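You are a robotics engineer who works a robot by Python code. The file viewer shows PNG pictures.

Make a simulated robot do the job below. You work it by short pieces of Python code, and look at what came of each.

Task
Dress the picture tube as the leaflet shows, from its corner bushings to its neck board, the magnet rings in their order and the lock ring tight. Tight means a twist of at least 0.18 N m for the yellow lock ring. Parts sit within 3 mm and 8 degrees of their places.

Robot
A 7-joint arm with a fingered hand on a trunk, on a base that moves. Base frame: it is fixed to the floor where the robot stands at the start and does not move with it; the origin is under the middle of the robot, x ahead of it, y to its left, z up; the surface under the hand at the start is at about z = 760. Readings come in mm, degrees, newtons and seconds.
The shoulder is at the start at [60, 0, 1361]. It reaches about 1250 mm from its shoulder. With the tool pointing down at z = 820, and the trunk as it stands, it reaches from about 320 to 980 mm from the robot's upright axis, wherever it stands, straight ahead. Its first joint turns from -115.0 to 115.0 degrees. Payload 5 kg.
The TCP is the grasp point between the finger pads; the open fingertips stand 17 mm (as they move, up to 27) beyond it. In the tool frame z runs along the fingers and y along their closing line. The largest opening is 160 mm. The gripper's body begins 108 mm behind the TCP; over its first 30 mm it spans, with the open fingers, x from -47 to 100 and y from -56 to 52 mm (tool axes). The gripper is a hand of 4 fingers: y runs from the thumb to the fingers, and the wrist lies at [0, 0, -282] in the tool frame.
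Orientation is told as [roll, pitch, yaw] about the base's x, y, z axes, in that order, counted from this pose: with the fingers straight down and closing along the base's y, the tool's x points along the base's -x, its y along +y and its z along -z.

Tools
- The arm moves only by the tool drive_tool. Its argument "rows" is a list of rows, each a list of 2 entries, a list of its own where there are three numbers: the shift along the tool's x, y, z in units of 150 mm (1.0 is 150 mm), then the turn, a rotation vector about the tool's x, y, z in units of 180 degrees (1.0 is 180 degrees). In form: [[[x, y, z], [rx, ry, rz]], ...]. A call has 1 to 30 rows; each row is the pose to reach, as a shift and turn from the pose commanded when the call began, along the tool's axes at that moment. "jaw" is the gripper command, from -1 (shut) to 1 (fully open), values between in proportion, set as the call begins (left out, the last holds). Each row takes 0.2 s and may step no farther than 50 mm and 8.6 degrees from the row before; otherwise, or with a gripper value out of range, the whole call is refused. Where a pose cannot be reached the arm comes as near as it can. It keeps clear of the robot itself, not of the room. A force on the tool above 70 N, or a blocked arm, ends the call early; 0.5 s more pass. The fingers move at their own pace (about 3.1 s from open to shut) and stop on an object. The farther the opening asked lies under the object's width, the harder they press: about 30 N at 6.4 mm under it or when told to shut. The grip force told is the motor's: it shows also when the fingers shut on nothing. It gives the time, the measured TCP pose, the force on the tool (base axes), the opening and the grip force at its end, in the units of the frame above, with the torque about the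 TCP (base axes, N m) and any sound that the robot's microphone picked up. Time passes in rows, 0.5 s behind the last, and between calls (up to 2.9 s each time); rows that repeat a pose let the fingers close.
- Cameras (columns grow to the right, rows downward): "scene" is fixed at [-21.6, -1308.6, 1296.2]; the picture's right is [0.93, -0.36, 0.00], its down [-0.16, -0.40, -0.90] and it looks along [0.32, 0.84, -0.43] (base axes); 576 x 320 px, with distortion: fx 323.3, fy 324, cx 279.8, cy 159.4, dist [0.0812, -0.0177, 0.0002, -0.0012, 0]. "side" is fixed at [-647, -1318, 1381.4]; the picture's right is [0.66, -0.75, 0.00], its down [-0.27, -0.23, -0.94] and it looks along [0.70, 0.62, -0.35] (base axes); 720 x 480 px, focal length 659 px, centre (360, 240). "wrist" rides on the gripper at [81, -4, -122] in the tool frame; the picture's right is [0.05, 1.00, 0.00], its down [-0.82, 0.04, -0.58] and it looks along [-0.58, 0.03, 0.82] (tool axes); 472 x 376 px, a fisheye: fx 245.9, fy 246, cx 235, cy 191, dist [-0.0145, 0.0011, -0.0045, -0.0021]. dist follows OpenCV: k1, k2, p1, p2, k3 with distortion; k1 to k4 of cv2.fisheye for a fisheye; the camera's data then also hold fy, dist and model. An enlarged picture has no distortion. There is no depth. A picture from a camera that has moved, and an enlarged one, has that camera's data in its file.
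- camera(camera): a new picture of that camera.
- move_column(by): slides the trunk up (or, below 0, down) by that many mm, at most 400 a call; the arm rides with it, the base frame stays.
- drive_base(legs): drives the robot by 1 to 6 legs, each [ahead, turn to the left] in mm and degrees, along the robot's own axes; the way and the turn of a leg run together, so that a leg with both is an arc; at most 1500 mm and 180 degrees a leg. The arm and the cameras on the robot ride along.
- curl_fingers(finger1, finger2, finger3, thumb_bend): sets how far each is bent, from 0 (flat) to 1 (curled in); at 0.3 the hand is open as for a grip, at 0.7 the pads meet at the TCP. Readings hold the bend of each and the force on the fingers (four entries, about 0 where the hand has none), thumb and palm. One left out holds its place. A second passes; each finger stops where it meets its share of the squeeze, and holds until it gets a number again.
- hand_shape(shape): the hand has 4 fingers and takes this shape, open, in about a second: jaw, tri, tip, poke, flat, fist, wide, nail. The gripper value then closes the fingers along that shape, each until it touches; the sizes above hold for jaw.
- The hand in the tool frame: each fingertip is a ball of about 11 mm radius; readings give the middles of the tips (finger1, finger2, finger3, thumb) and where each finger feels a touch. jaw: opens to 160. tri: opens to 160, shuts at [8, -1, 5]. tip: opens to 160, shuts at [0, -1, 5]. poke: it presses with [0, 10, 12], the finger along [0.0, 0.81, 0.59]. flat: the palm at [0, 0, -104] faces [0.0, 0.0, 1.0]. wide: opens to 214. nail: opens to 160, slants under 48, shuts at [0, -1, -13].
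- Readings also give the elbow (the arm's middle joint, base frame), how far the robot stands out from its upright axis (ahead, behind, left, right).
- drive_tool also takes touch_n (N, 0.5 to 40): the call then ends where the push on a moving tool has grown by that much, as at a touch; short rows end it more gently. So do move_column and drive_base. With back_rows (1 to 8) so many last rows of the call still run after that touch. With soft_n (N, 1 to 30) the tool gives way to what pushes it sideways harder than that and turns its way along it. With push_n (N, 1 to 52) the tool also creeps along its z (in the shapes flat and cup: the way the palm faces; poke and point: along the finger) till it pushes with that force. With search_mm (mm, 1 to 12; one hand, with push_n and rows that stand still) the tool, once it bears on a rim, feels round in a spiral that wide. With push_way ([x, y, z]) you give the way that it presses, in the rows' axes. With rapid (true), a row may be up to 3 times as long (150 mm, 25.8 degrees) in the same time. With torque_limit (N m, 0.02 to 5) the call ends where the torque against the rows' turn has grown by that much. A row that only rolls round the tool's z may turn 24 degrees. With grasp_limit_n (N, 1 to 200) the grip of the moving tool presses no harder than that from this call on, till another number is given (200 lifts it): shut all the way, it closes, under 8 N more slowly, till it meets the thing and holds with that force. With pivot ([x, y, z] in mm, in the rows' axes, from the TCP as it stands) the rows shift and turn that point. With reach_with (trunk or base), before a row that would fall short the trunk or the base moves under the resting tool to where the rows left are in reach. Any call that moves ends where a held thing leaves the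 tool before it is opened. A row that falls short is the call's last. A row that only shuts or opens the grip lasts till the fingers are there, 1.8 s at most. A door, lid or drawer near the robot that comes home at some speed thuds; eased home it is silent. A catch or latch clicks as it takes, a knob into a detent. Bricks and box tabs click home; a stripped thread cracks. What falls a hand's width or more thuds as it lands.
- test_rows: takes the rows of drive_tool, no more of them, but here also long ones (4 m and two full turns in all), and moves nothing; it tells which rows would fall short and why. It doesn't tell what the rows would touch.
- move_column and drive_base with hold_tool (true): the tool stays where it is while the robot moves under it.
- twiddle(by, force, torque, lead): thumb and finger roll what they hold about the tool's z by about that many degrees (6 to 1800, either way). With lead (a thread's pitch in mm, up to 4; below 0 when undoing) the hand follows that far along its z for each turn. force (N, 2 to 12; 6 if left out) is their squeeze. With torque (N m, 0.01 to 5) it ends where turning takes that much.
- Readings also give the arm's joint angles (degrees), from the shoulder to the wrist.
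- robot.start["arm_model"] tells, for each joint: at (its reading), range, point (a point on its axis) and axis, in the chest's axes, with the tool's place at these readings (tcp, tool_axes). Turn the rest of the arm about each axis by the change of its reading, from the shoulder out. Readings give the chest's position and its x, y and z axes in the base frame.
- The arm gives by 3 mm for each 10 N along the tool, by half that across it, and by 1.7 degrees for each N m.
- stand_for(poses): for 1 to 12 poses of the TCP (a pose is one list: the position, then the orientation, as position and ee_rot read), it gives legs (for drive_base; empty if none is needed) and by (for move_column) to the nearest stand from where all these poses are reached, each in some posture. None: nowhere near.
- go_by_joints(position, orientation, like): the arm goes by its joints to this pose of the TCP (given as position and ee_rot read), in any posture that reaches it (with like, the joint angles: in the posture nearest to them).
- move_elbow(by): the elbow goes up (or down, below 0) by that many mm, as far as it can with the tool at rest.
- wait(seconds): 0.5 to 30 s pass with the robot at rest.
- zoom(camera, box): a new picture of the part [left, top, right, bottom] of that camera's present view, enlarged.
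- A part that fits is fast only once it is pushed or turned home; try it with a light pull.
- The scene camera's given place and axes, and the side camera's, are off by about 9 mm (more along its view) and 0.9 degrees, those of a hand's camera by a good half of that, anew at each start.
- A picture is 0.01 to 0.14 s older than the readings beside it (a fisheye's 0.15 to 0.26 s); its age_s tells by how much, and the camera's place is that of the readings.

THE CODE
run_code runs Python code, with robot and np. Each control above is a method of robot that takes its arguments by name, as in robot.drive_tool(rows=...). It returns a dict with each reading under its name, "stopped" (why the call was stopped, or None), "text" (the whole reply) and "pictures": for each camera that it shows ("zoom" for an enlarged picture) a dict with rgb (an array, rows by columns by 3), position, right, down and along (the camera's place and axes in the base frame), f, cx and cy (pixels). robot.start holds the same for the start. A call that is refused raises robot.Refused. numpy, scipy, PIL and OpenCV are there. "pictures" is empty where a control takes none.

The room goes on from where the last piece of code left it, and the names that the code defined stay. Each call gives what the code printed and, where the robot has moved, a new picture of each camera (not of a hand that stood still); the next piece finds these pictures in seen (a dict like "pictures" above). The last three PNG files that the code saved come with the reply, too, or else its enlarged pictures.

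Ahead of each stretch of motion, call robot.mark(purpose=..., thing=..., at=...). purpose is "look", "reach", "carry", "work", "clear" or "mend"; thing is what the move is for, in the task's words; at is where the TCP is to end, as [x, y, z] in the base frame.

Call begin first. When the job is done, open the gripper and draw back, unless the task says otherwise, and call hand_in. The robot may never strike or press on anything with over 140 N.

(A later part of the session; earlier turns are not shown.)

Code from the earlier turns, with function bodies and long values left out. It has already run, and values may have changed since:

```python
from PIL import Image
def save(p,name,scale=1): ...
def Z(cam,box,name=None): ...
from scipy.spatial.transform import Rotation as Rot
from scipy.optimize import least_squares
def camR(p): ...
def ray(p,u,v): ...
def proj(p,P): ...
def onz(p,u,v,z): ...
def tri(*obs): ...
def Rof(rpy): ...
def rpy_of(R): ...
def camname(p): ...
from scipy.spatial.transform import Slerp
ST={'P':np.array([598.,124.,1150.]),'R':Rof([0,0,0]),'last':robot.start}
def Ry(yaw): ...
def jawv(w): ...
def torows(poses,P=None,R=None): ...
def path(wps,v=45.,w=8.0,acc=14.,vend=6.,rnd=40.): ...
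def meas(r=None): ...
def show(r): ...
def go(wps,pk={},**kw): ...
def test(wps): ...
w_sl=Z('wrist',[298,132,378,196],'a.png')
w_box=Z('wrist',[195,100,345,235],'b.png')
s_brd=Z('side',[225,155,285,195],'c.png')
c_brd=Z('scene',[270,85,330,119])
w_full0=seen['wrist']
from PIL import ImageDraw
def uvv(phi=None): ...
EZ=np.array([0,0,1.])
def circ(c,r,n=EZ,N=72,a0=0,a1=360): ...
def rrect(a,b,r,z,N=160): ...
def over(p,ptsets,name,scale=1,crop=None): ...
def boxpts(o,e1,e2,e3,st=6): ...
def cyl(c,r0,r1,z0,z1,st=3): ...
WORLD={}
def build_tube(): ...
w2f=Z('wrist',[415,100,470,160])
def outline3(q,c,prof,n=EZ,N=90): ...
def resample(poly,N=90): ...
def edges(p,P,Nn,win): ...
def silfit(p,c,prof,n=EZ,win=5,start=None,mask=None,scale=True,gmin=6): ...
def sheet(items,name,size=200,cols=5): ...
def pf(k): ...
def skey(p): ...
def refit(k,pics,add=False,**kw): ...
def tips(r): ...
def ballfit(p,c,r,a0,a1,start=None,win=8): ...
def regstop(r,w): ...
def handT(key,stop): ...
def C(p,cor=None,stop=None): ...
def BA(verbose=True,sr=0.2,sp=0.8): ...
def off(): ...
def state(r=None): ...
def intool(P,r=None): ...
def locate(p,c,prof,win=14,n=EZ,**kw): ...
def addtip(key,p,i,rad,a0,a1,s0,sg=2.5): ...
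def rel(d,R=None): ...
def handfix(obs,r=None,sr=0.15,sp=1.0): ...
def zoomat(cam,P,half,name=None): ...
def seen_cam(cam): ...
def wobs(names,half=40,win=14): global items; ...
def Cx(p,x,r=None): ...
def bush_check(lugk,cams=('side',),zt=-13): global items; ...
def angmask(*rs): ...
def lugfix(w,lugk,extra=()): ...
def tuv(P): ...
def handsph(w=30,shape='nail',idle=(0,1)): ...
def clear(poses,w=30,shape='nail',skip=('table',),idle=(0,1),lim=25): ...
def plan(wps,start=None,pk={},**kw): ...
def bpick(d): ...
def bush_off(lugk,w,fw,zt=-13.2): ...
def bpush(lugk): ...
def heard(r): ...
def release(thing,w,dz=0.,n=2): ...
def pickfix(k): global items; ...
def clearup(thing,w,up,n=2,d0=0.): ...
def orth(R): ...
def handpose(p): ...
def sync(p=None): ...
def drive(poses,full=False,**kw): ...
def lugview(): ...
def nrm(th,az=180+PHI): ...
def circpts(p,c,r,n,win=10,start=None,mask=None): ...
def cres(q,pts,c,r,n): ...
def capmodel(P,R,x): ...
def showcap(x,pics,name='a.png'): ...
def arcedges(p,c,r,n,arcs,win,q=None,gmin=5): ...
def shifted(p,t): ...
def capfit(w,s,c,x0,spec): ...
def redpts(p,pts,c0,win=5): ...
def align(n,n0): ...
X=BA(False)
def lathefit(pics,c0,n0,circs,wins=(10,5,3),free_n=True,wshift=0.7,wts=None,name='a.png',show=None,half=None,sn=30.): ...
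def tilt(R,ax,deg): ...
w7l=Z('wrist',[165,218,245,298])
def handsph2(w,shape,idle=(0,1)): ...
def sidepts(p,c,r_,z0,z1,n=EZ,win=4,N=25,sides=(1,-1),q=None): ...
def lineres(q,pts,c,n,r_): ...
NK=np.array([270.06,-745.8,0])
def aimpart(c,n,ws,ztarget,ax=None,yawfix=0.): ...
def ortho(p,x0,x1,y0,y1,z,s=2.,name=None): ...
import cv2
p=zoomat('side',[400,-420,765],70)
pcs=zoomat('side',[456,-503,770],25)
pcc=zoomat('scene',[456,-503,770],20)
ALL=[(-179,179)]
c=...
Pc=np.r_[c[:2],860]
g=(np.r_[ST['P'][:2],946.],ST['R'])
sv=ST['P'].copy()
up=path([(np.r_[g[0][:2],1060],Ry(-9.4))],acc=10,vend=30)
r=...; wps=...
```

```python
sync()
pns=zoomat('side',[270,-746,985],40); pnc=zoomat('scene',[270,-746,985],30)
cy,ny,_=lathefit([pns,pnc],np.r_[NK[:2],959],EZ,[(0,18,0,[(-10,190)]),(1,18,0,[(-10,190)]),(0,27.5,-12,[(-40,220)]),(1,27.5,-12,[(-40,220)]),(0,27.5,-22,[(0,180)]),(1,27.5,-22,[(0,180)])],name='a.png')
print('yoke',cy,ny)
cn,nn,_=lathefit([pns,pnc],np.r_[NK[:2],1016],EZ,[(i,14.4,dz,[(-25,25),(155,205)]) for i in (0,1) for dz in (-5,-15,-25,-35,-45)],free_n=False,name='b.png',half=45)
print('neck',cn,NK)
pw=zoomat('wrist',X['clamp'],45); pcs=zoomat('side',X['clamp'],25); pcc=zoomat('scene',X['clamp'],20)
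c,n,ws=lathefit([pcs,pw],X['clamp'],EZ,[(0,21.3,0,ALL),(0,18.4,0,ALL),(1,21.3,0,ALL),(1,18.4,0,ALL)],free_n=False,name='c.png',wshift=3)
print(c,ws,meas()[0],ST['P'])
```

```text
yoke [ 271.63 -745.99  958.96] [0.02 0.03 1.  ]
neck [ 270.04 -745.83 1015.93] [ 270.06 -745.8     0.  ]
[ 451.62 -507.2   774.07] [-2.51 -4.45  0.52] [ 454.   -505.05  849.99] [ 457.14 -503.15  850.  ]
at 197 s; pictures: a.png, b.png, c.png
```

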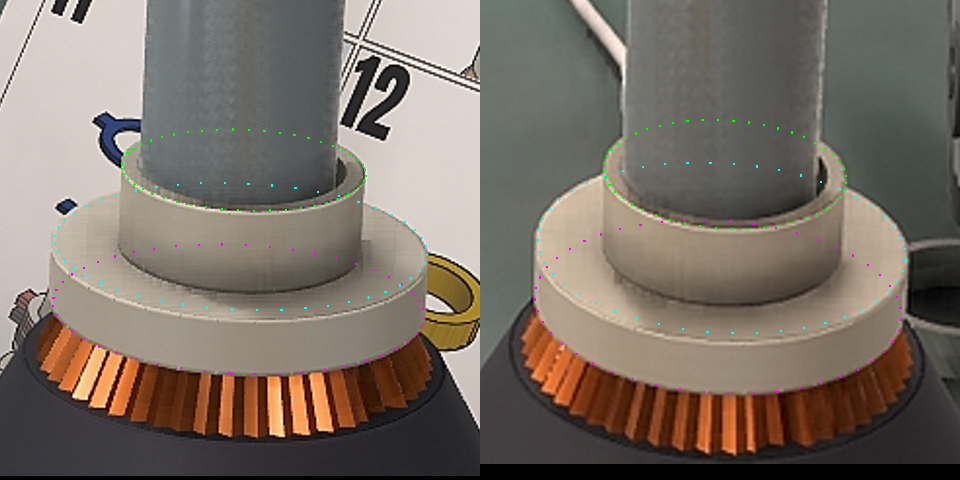

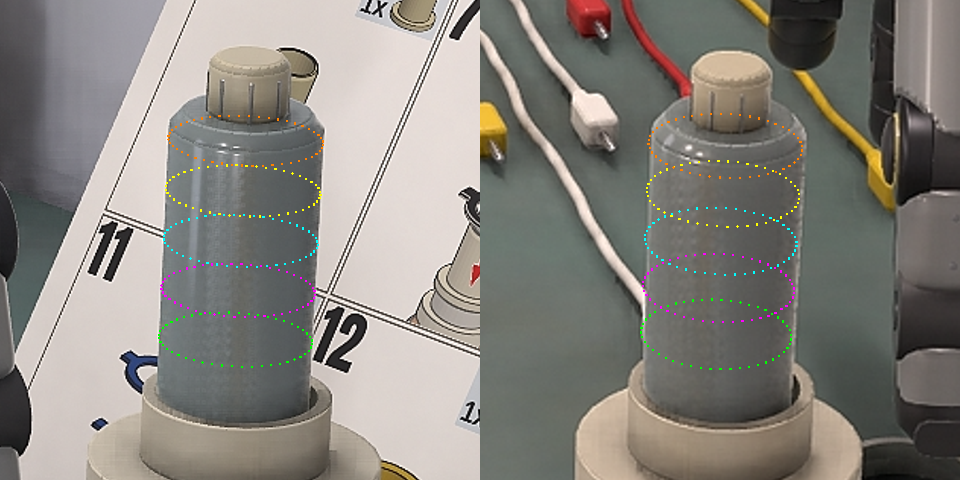

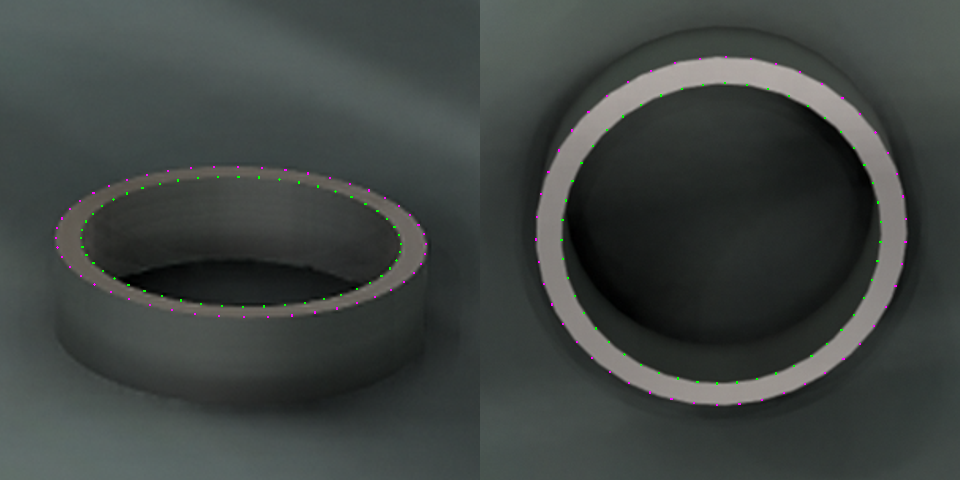

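```python
pbs=zoomat('side',[270,-746,905],35,'a.png'); pbc=zoomat('scene',[270,-746,905],28,'b.png')
def circfit(p,c0,circs,n=EZ,wins=(10,5,3),free_r=True,name=None):
    """one picture, plane fixed; returns centre and radii"""
    q=C(p); y=np.r_[0,0,np.zeros(len(circs))]; c0=np.array(c0,float)
    for win in wins:
        c=c0+np.r_[y[:2],0]; px=p['f']/np.dot(c-p['position'],p['along'])
        data=[arcedges(p,c+n*dz,r_+y[2+i],n,arcs,max(1.5,win*px/5),q=q) for i,(r_,dz,arcs) in enumerate(circs)]
        f=lambda y:np.concatenate([cres(q,d_,c0+np.r_[y[:2],0]+n*dz,r_+y[2+i],n)/px/0.25 for i,((r_,dz,a),d_) in enumerate(zip(circs,data)) if len(d_)]+[y[2:]*(0.5 if free_r else 100)])
        y=least_squares(f,y,loss='cauchy').x
    c=c0+np.r_[y[:2],0]
    if name: over(p,[circ(c+n*dz,r_+y[2+i],n) for i,(r_,dz,a) in enumerate(circs)],name)
    return c,[round(r_+y[2+i],2) for i,(r_,dz,a) in enumerate(circs)]
print(circfit(pw,[454,-503,770.8],[(21.3,0,ALL),(18.4,0,ALL)]))
print(circfit(pcs,[457,-503,770.8],[(21.3,0,ALL),(18.4,0,ALL)]))
print(lathefit([pbs,pbc],np.r_[NK[:2],894],EZ,[(0,49.5,0,[(0,180)]),(1,49.5,0,[(0,180)]),(0,49.5,4,[(-10,190)]),(1,49.5,4,[(-10,190)])],name='c.png'))
```

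```text
(array([ 455.26, -503.11,  770.8 ]), [np.float64(21.61), np.float64(18.61)])
(array([ 457.56, -502.86,  770.8 ]), [np.float64(21.47), np.float64(18.54)])
(array([ 271.59, -745.93,  892.73]), array([0.01, 0.01, 1.  ]), array([0., 0., 0.]))
at 197 s; pictures: a.png, b.png, c.png
```

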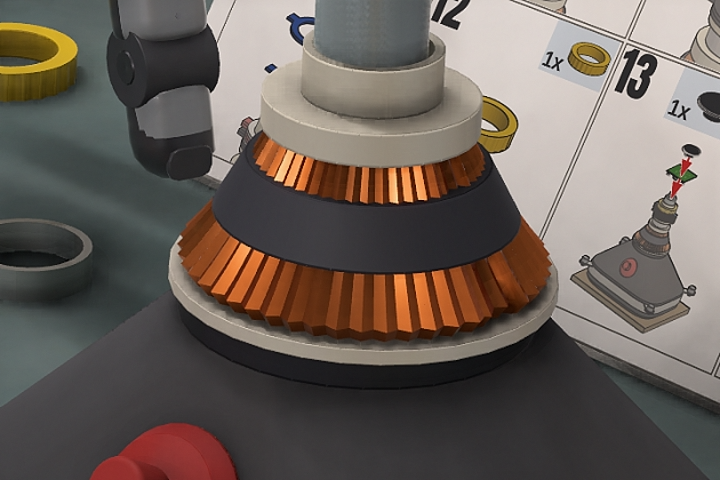

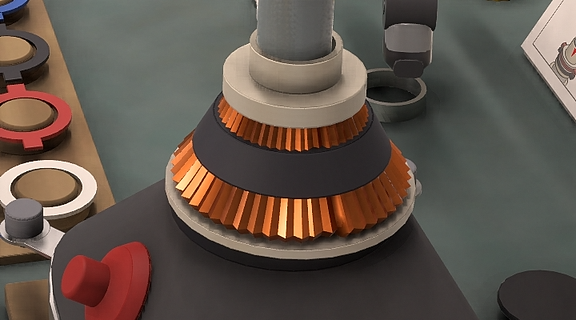

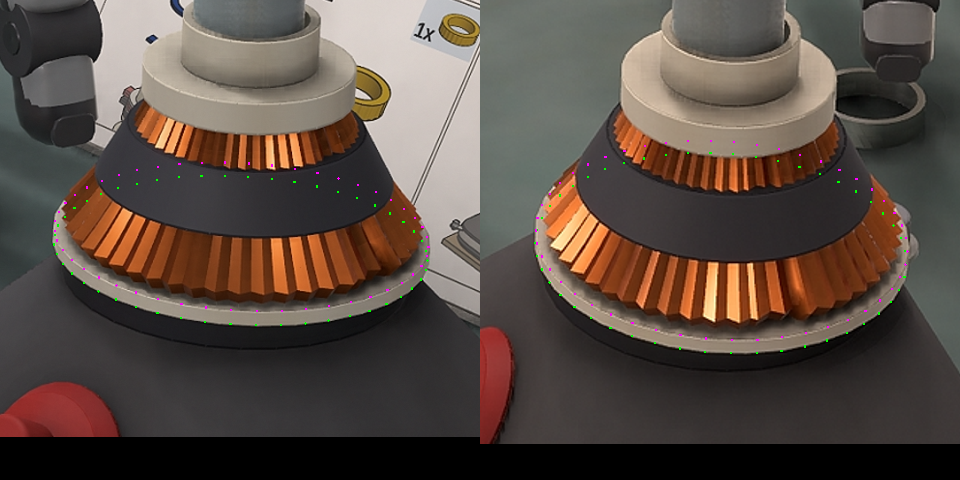

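```python
R_=Ry(-25); tgt=np.array([455.8,-503.1,0])+R_[:,1]*1.0
robot.mark(purpose='reach',thing='grey clamp ring',at=[456,-502,761])
ps=path([(np.r_[tgt[:2]+[0.7,0.5],784],R_)],v=9,acc=5,vend=3)
print(len(ps)); r=drive(ps,jaw=jawv(49)); state()
sync(); pw=zoomat('wrist',X['clamp'],70,'a.png'); cc,rr=circfit(pw,[455.3,-503.1,770.8],[(21.5,0,ALL),(18.5,0,ALL)]); print(cc,rr,intool(cc))
p=zoomat('side',[456,-503,780],25,'b.png')
```

```text
9
t 199.6 pos [455.1, -502.5, 780.6] rot [0.1, 0.0, -25.0] F [-0.2, -0.6, -0.7] T [-0.01, 0.03, 0.03] w 54.1 g 0.1 | stopped: None
   meas-cmd [-1.82 -0.81 -3.4 ]
bend [0.02, 0.62, 0.01, 0.42] ff [0.0, 0.0, 0.1, 0.1, 0.1, 0.1] tips [[30.2, 122.8, -12.9], [-0.3, 33.9, -10.6], [-29.6, 125.1, -15.9], [0.3, -37.8, -9.4]] cmd [ 456.92 -501.69  784.  ] [  0.   0. -25.]
[ 456.29 -502.31  770.8 ] [np.float64(21.61), np.float64(18.57)] [-1.24 -0.42 10.55]
at 200 s; pictures: scene, wrist, side, a.png, b.png
```

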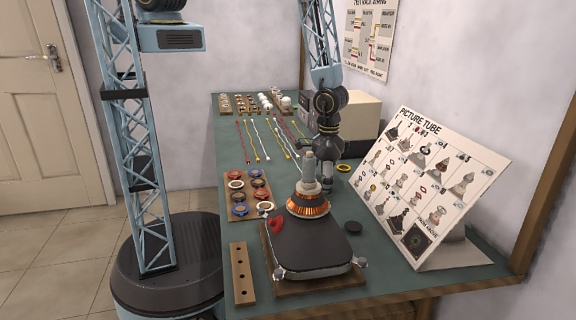

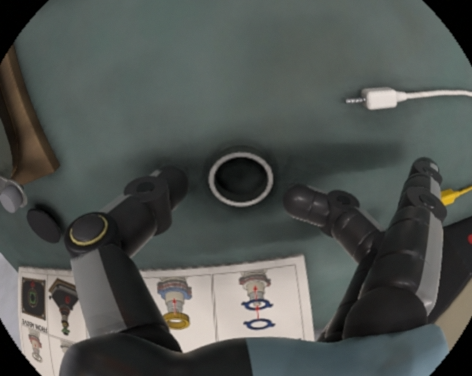

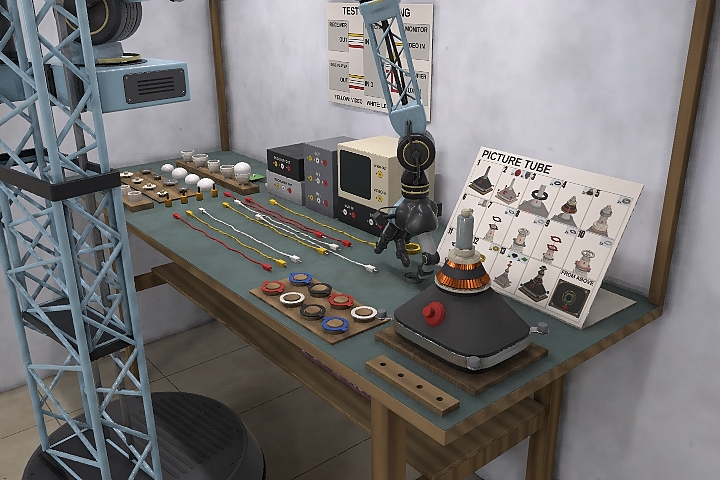

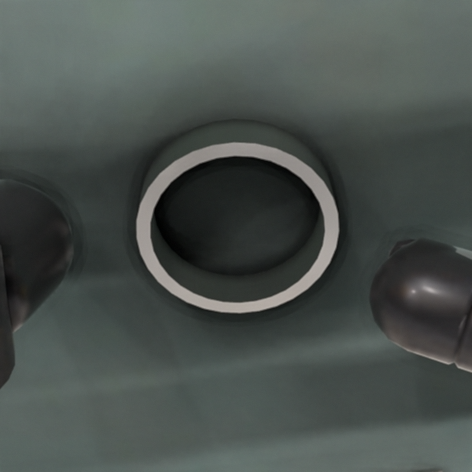

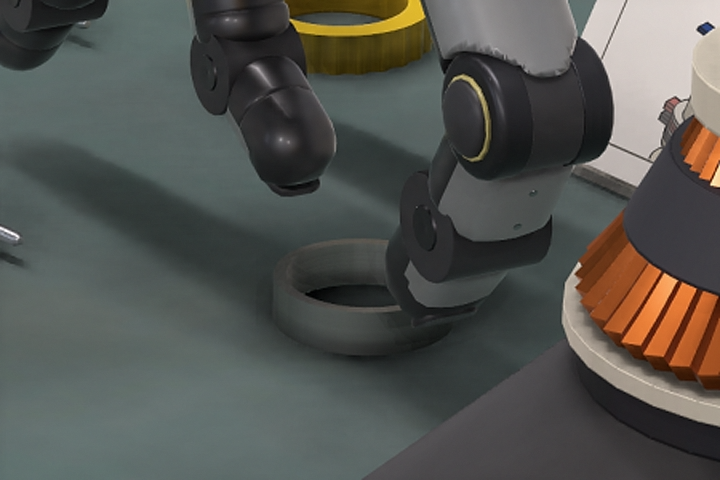

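```python
Pm,Rm=meas(); q=C(pw)
for u,v in [(370,290),(73,243),(136,228),(339,228)]:
    print(intool(onz(q,u,v,Pm[2]+11)), intool(onz(q,u,v,770.8)))
print(Pm, ST['P'])
```

```text
[  1.36  24.39 -11.  ] [-14.66  30.5   10.57]
[  9.03 -31.49 -11.01] [ -5.58 -35.6   10.55]
[ 12.92 -19.98 -11.01] [ -0.98 -21.99  10.55]
[ 14.93  16.49 -11.01] [ 1.4  21.16 10.55]
[ 455.34 -501.4   781.35] [ 456.92 -501.69  784.  ]
at 200 s; pictures: none, as the robot has not moved
```

```python
d=Rm@np.array([-1.0,1.3,0]); P0=ST['P']+np.r_[d[:2],0]
zs=[779,774,770,767,764.5,762.5,761,759.5,758,756.5]
r=drive([(np.r_[P0[:2],z],ST['R']) for z in zs],touch_n=2.5); state()
if r['stopped']:
    g=rel([0,0,0]); r=drive([g]*5,jaw=-1,grasp_limit_n=8,push_n=3); state()
sync(); pw=zoomat('wrist',X['clamp'],70,'a.png'); p=zoomat('side',[456,-503,775],25,'b.png')
```

```text
t 201.9 pos [456.9, -502.2, 759.9] rot [0.2, 0.0, -25.1] F [0.1, -0.1, 2.0] T [0.06, -0.01, 0.0] w 48.9 g 0.0 | stopped: stopped in row 9: the force on the tool changed by as much as was asked; the commanded pose now lies on the row's line, as far along as the tool got
   meas-cmd [-1.48 -1.26  0.  ]
bend [0.03, 0.61, 0.02, 0.45] ff [0.0, 2.0, 0.0, 0.0, 0.1, 0.0] tips [[30.6, 122.6, -13.1], [-0.3, 35.0, -11.6], [-29.4, 122.3, -13.2], [-0.1, -36.4, -12.4]] cmd [ 458.38 -500.94  759.9 ] [  0.   0. -25.]
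t 204.3 pos [457.0, -501.4, 761.3] rot [1.1, -0.1, -25.1] F [-0.5, 2.6, 5.1] T [0.52, -0.26, -0.02] w 37.1 g 8.5 | stopped: None
['mean force: [1.25, 2.35, 5.67]']
   meas-cmd [-1.38 -0.46  2.14]
bend [0.11, 0.66, 0.11, 0.51] ff [2.6, 6.3, 2.5, 0.1, 6.2, 0.0] tips [[29.0, 112.5, -4.7], [0.0, 29.1, -11.5], [-30.0, 112.2, -5.8], [0.3, -30.8, -14.0]] cmd [ 458.38 -500.94  759.16] [  0.   0. -25.]
at 204 s; pictures: scene, wrist, side, a.png, b.png
```

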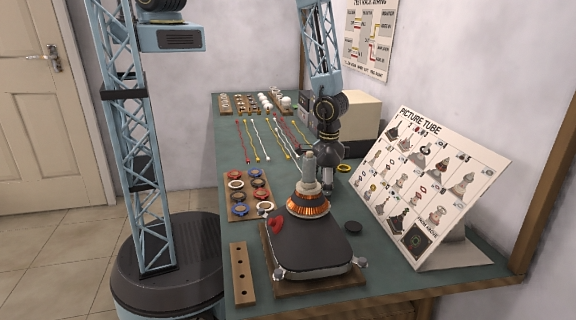

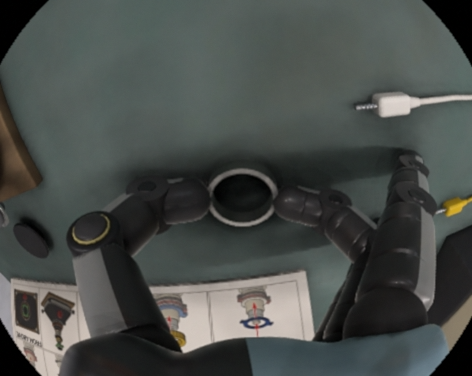

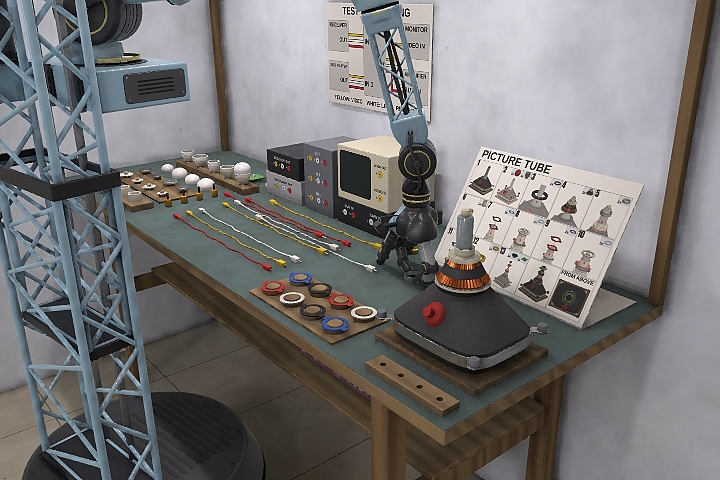

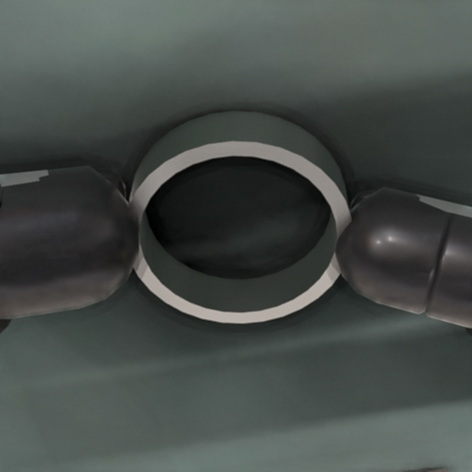

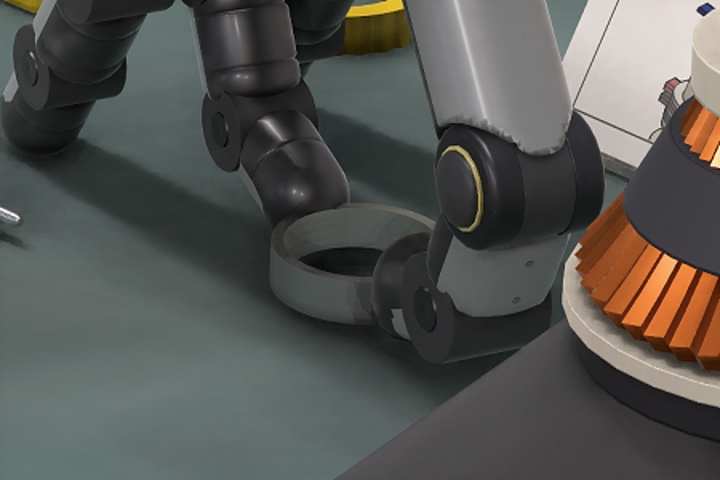

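```python
robot.mark(purpose='carry',thing='grey clamp ring',at=[271,-746,1040])
P0=ST['P'].copy(); R_=ST['R']
first=[(np.r_[P0[:2],z],R_) for z in (763,769,777,789)]
wps=[(np.r_[P0[:2],900],R_),(np.array([385,-600,1050]),R_),(np.r_[271.3,-745.2,1062],R_),(np.r_[271.3,-745.2,1038],R_)]
ps=plan(wps,start=first[-1],pk=dict(v=40,acc=12,rnd=40,vend=4),shape='nail',w=38,lim=50)
r=drive(first+ps); state()
sync(); Pm,Rm=meas(); cg=Pm+Rm@np.array([0,-1,-10])
pw=zoomat('wrist',cg,70); ps_=zoomat('side',cg,30); pc_=zoomat('scene',cg,22)
save(pw,'a.png'); save(ps_,'b.png'); save(pc_,'c.png')
```

```text
16 rows {'neck': (20.5, 50, [0.0, 30.0, -12.0]), 'yellow': (40.9, 0, [-30.0, 124.0, -15.0]), 'plug': (25.4, 0, [30.0, 95.0, 4.0])}
t 208.8 pos [271.2, -745.5, 1039.5] rot [0.1, 0.1, -25.2] F [-0.2, 0.1, -0.5] T [0.02, -0.01, -0.01] w 37.0 g 8.2 | stopped: None
   meas-cmd [-0.1 -0.3  1.5]
bend [0.14, 0.66, 0.14, 0.51] ff [0.0, 6.2, 0.0, 0.0, 6.0, 0.0] tips [[29.6, 109.1, -0.9], [0.0, 29.1, -11.5], [-29.7, 108.9, -2.7], [0.3, -30.8, -14.0]] cmd [ 271.3 -745.2 1038. ] [  0.   0. -25.]
at 209 s; pictures: scene, wrist, side, a.png, b.png, c.png
```

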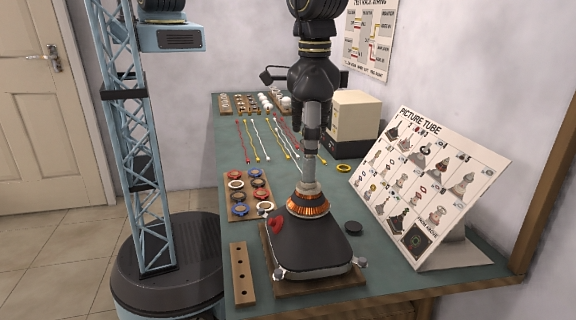

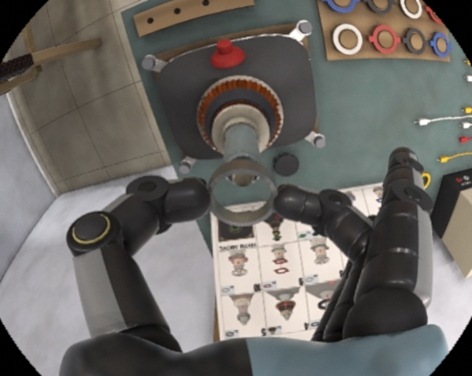

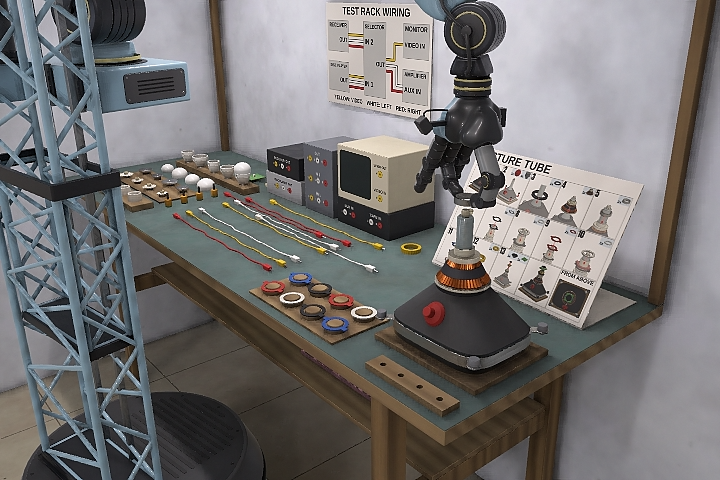

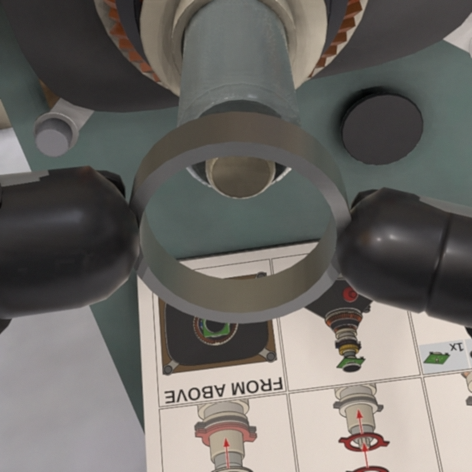

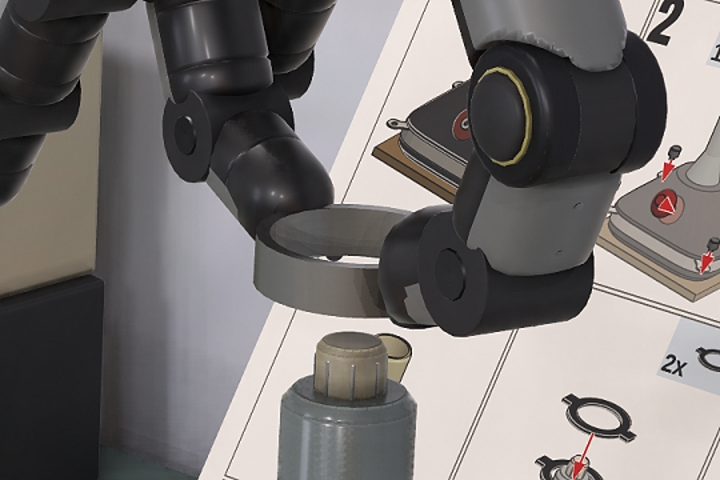

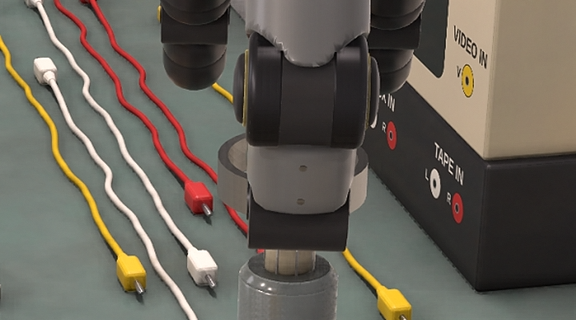

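```python
c,n,ws=lathefit([ps_,pc_,pw],cg,EZ,[(0,21.5,0,[(70,200)]),(0,21.5,-10.3,[(70,180)]),(0,18.5,0,[(70,200),(260,300)]),(1,21.5,0,[(150,230),(-50,20)]),(1,21.5,-10.3,[(130,180),(0,40)]),(2,18.5,0,[(25,155),(205,335)]),(2,21.5,0,[(25,155),(205,335)]),(2,21.5,-10.3,[(215,325)]),(2,18.5,-10.3,[(40,140)])],name='a.png',show=[(21.5,0),(18.5,0),(21.5,-10.3)])
print(c,n.round(3),ws,intool(c-ws))
```

```text
[ 270.23 -745.96 1050.9 ] [-0.01 -0.03  1.  ] [ 1.28  0.14 -1.55] [  0.43  -0.29 -12.67]
at 209 s; pictures: a.png
```

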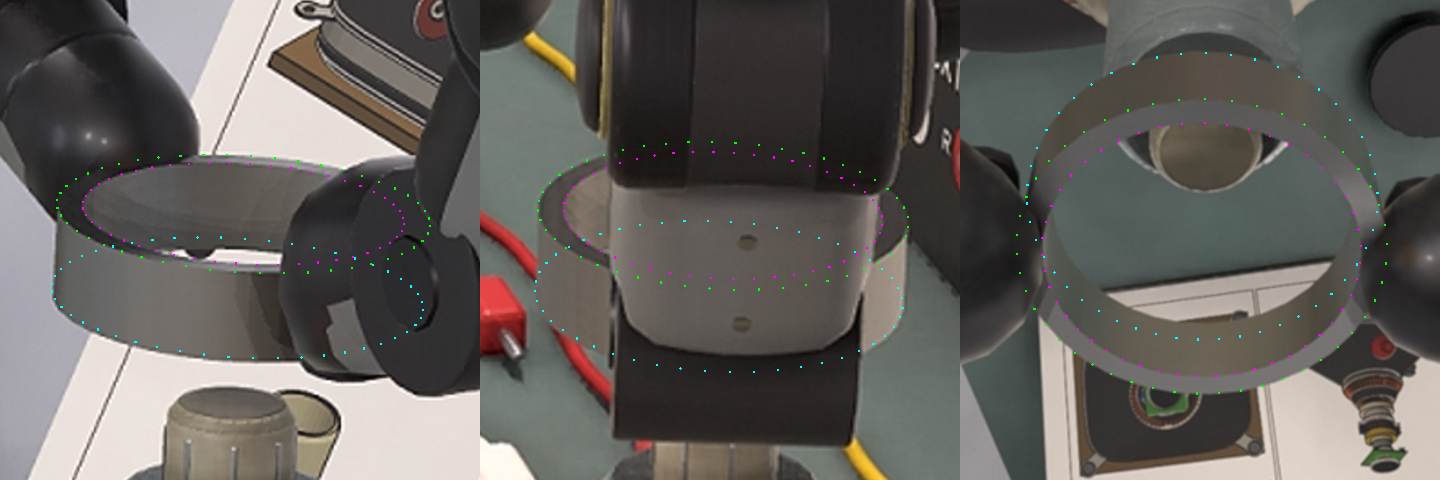

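```python
YK=np.array([271.6,-746.0])
P1,R1=aimpart(c,n,ws,973.0,ax=YK); print(P1,rpy_of(R1))
robot.mark(purpose='carry',thing='grey clamp ring',at=P1.round().tolist())
r=go([(P1,R1)],pk=dict(v=14,acc=5,vend=3)); state()
def lookheld(off,hw=70,hs=30,hc=22):
    sync(); Pm,Rm=meas(); cg=Pm+Rm@np.array(off,float)
    return cg,[zoomat('side',cg,hs),zoomat('scene',cg,hc),zoomat('wrist',cg,hw)]
cg,pics=lookheld([0.4,-0.3,-12])
CL=[(0,21.5,0,[(70,200)]),(0,21.5,-10.3,[(70,180)]),(0,18.5,0,[(70,200)]),(1,21.5,0,[(150,230),(-50,20)]),(1,21.5,-10.3,[(130,180),(0,40)]),(2,18.5,0,[(205,335)]),(2,21.5,0,[(25,50),(130,155),(205,335)]),(2,21.5,-10.3,[(215,325)])]
c,n,ws=lathefit(pics,cg,EZ,CL,name='a.png',show=[(21.5,0),(18.5,0),(21.5,-10.3)],half=35)
print(c,n.round(3),ws,intool(c-ws))
```

```text
[ 272.57 -745.62  960.1 ] [ -1.78  -0.32 -24.99]
t 210.7 pos [272.2, -747.8, 961.7] rot [-1.8, -0.3, -24.8] F [-0.3, 0.3, -0.2] T [-0.01, 0.05, -0.02] w 36.0 g 7.6 | stopped: None
   meas-cmd [-0.37 -2.18  1.6 ]
bend [0.15, 0.65, 0.16, 0.51] ff [0.1, 7.0, 0.0, 0.0, 6.7, 0.1] tips [[30.6, 108.2, -0.7], [0.1, 30.0, -10.8], [-29.5, 107.8, -0.5], [0.1, -29.9, -13.1]] cmd [ 272.57 -745.62  960.1 ] [ -1.78  -0.32 -24.99]
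[ 273.31 -745.93  970.76] [0.05 0.02 1.  ] [ 0.19 -0.44  0.1 ] [ -0.35   0.78 -10.2 ]
at 211 s; pictures: scene, wrist, side, a.png
```

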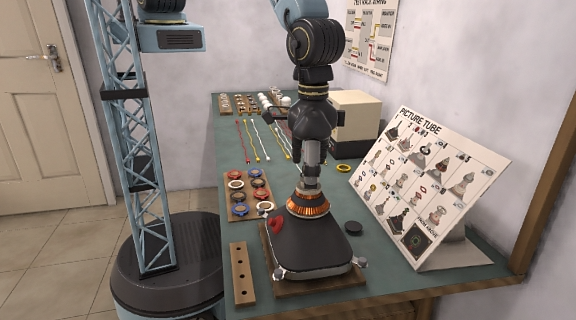

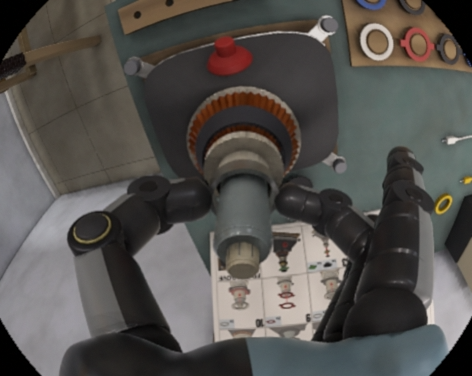

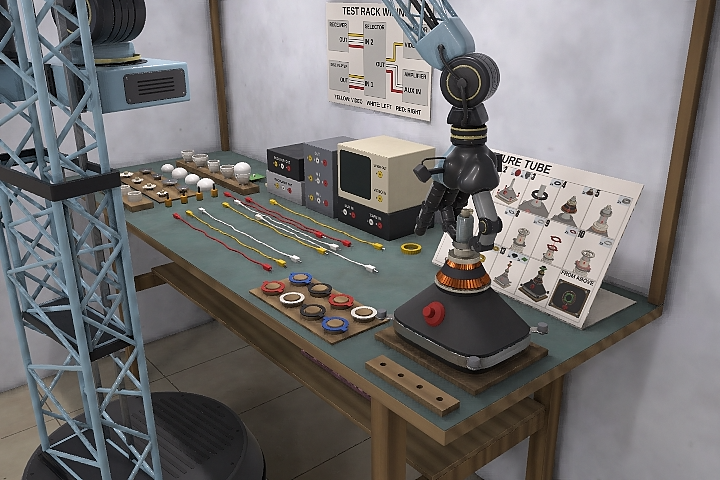

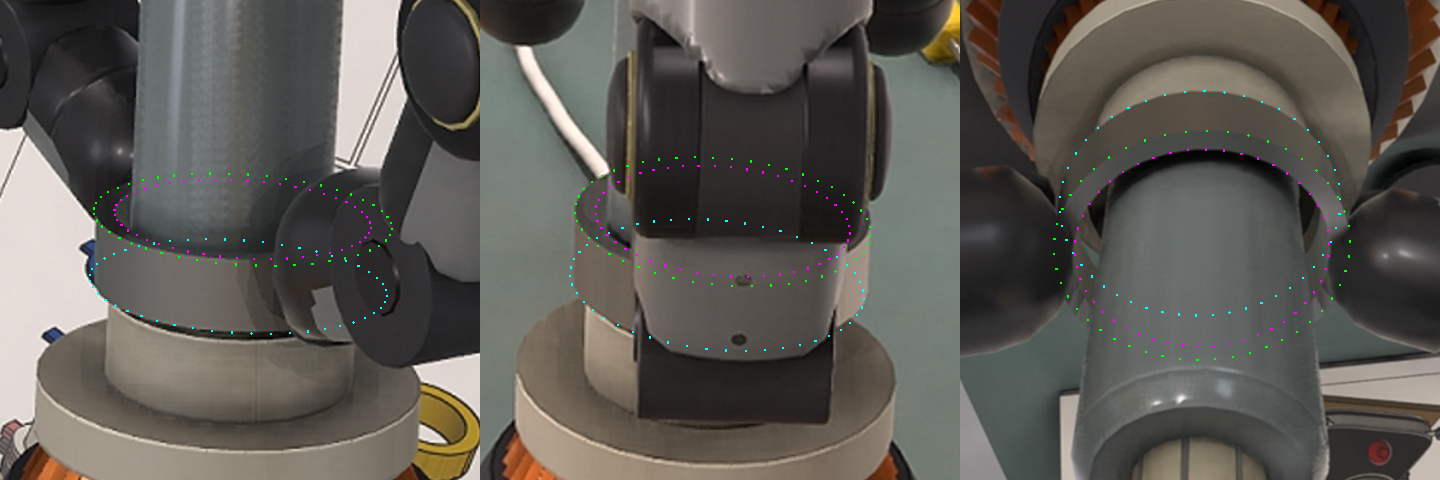

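```python
CL=[(0,21.5,0,[(75,190)]),(0,21.5,-10.3,[(75,125)]),(0,21.5,-5,[(170,185)]),(0,18.5,0,[(150,200)]),(1,21.5,0,[(150,230),(-30,20)]),(1,21.5,-10.3,[(130,180),(0,40)]),(2,18.5,0,[(205,335)]),(2,21.5,0,[(205,335)]),(2,21.5,-10.3,[(215,325)])]
c,n,ws=lathefit(pics,[273.3,-746,972],EZ,CL,wins=(4,3,2),name='a.png',show=[(21.5,0),(18.5,0),(21.5,-10.3)],half=30,sn=3)
print(c,n.round(3),ws,intool(c-ws))
save(pics[0],'b.png'); save(pics[1],'c.png')
```

```text
[ 273.37 -745.8   970.7 ] [0.06 0.03 1.  ] [ 0.03 -0.12  0.62] [-0.63  0.73 -9.61]
at 211 s; pictures: a.png, b.png, c.png
```

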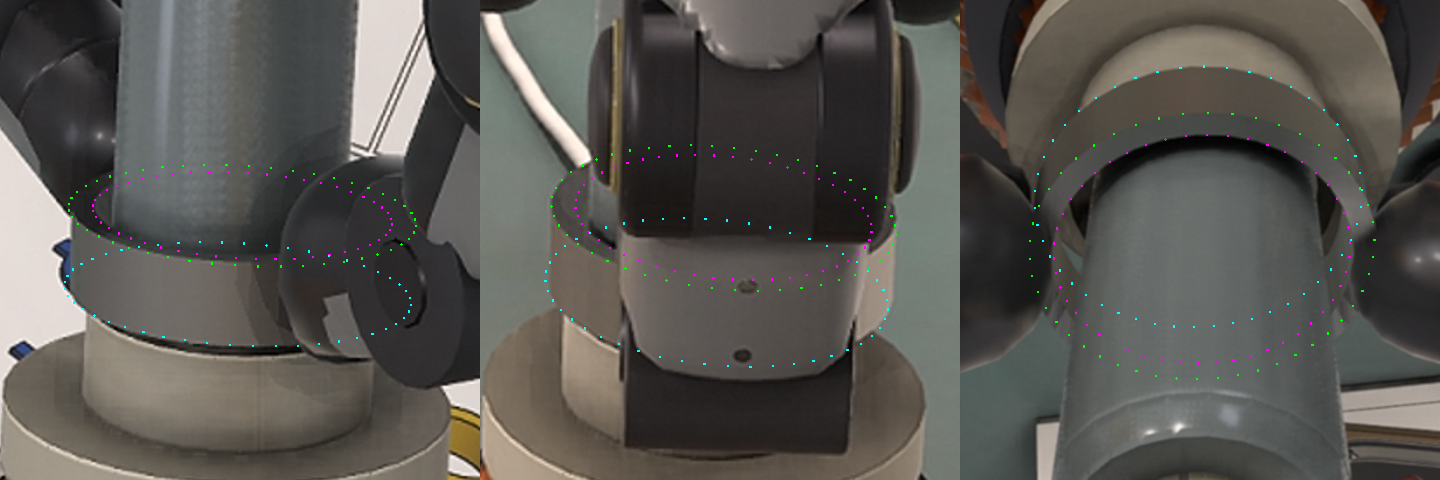

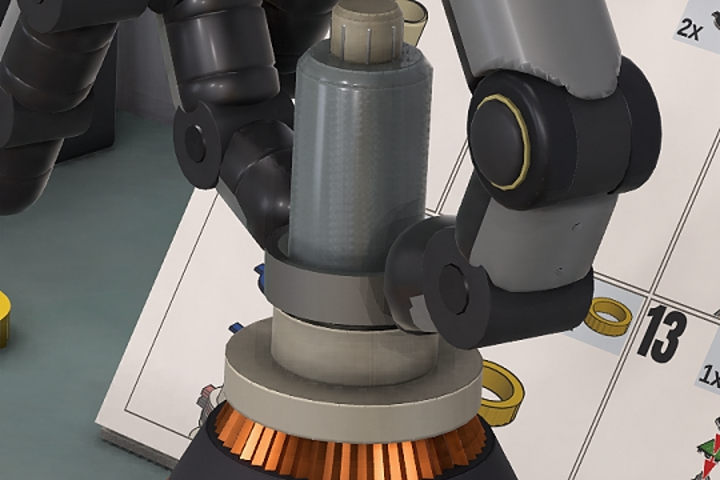

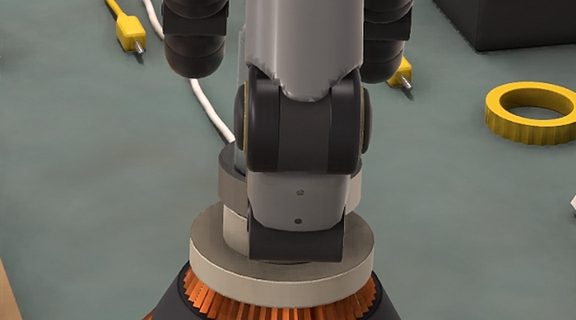

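```python
n2=np.array([0.045,0.02,1]); n2/=np.linalg.norm(n2)
cb=c-n*10.3
P1,R1=aimpart(cb,n2,ws,958.0,ax=YK); print(P1,rpy_of(R1),ST['P'])
robot.mark(purpose='carry',thing='grey clamp ring',at=[271.5,-746,947])
Rh=Slerp([0,1],Rot.from_matrix([ST['R'],R1]))(0.6).as_matrix()
ps=[(ST['P']*0.3+P1*0.7+[0,0,0.5],Rh),(P1,R1)]+[(P1+[0,0,-2.0*(i+1)],R1) for i in range(7)]
r=drive(ps,touch_n=3); state()
cg,pics=lookheld([0.4,-0.3,-10]); 
for p,nm in zip(pics,'abc'): save(p,nm+'.png')
```

```text
[ 271.4  -745.53  957.66] [  0.35  -2.17 -25.04] [ 272.57 -745.62  960.1 ]
t 212.9 pos [270.0, -746.6, 946.1] rot [0.4, -2.6, -25.0] F [0.9, -0.1, 1.5] T [-0.03, 0.03, 0.02] w 37.1 g 8.4 | stopped: None
   meas-cmd [-1.4  -1.07  2.44]
bend [0.15, 0.65, 0.16, 0.51] ff [0.0, 8.5, 0.0, 0.0, 9.0, 0.0] tips [[30.6, 108.2, -0.7], [0.2, 29.0, -11.5], [-29.5, 107.8, -0.5], [0.1, -29.9, -13.1]] cmd [ 271.4  -745.53  943.66] [  0.35  -2.17 -25.04]
at 213 s; pictures: scene, wrist, side, a.png, b.png, c.png
```

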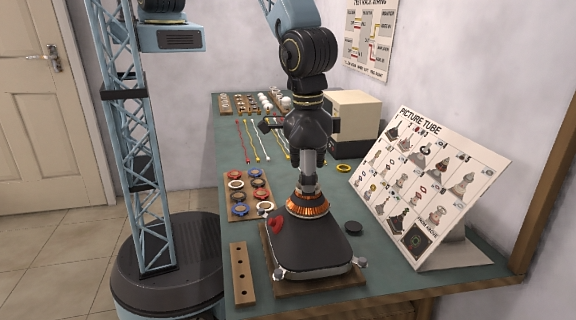

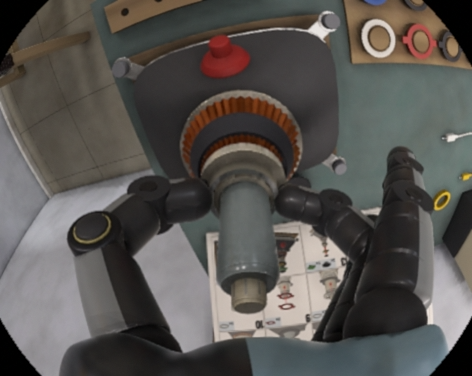

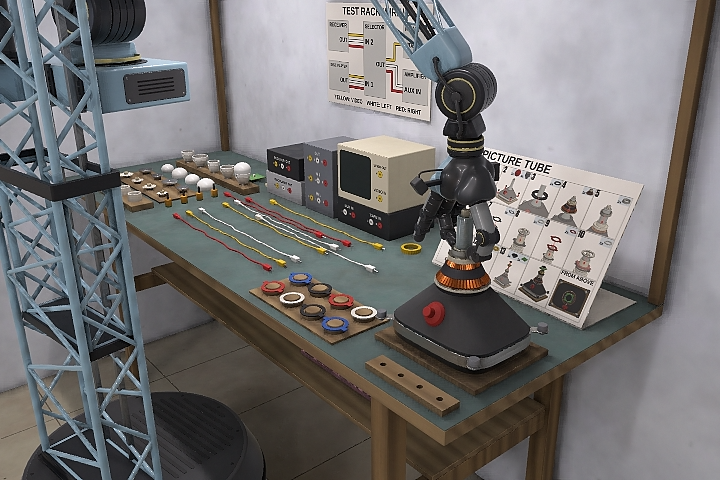

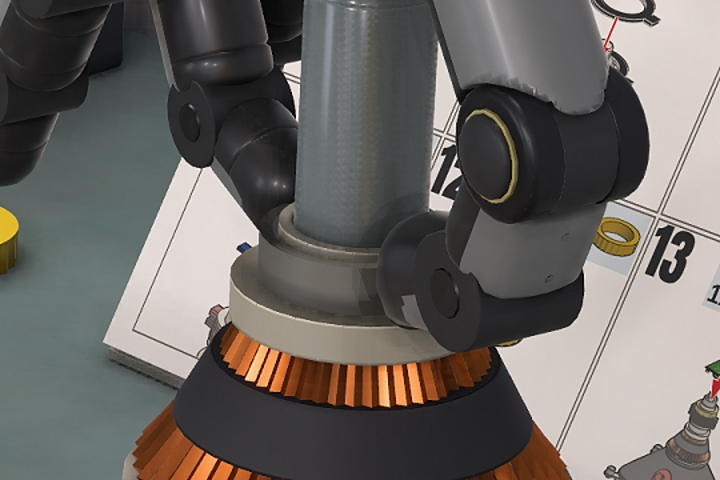

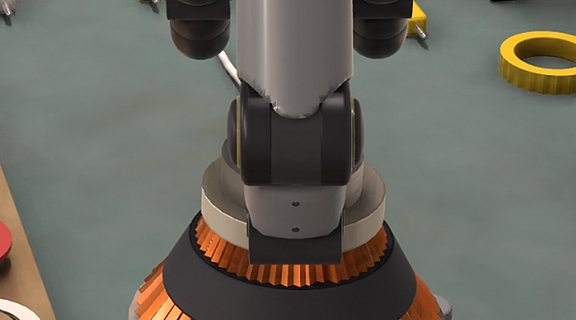

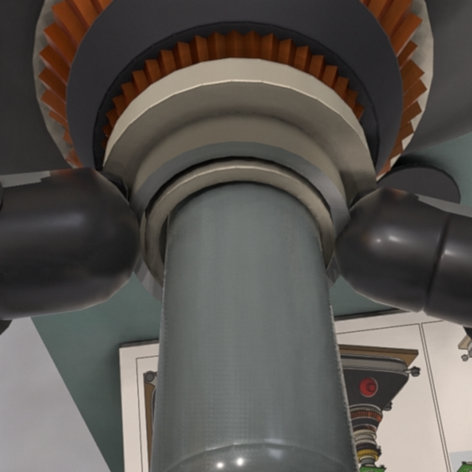

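```python
import os
print([f for f in os.listdir('.') if f.endswith('.png')])
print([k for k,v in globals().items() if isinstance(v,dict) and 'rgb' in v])
```

```text
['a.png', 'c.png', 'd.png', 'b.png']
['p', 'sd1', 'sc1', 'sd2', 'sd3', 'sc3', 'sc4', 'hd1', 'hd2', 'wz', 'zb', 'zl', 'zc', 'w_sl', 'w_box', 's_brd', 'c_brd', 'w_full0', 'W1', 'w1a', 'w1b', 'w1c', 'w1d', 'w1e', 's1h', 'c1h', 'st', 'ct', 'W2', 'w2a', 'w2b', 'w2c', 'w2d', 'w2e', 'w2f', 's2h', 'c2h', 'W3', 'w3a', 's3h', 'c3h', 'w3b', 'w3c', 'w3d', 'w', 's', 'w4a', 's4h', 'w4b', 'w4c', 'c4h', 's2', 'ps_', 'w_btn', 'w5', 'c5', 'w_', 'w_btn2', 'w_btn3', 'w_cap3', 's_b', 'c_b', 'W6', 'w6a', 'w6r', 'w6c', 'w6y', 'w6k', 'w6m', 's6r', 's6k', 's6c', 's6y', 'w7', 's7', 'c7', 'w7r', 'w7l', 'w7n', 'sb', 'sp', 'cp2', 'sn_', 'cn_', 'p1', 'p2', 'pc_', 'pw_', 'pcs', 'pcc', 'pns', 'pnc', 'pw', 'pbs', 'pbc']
at 213 s; pictures: none, as the robot has not moved
```

```python
def sheet2(ps,name,h=480):
    ims=[Image.fromarray(p['rgb']) for p in ps]; ims=[i.resize((int(i.width*h/i.height),h),Image.BICUBIC) for i in ims]
    S=Image.new('RGB',(sum(i.width for i in ims),h)); x=0
    for i in ims: S.paste(i,(x,0)); x+=i.width
    S.save(name)
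sheet2([w_sl,w_box,w_full0],'a.png'); sheet2([s_brd,c_brd],'b.png'); sheet2([w7l,w2f],'c.png',700)
print(w_sl['position'],w_sl['rgb'].shape,w_sl['f'],w_box['rgb'].shape,s_brd['rgb'].shape)
```

```text
[ 517.5  119.5 1269. ] (472, 472, 3) 1134.5 (472, 472, 3) (480, 720, 3)
at 213 s; pictures: a.png, b.png, c.png
```

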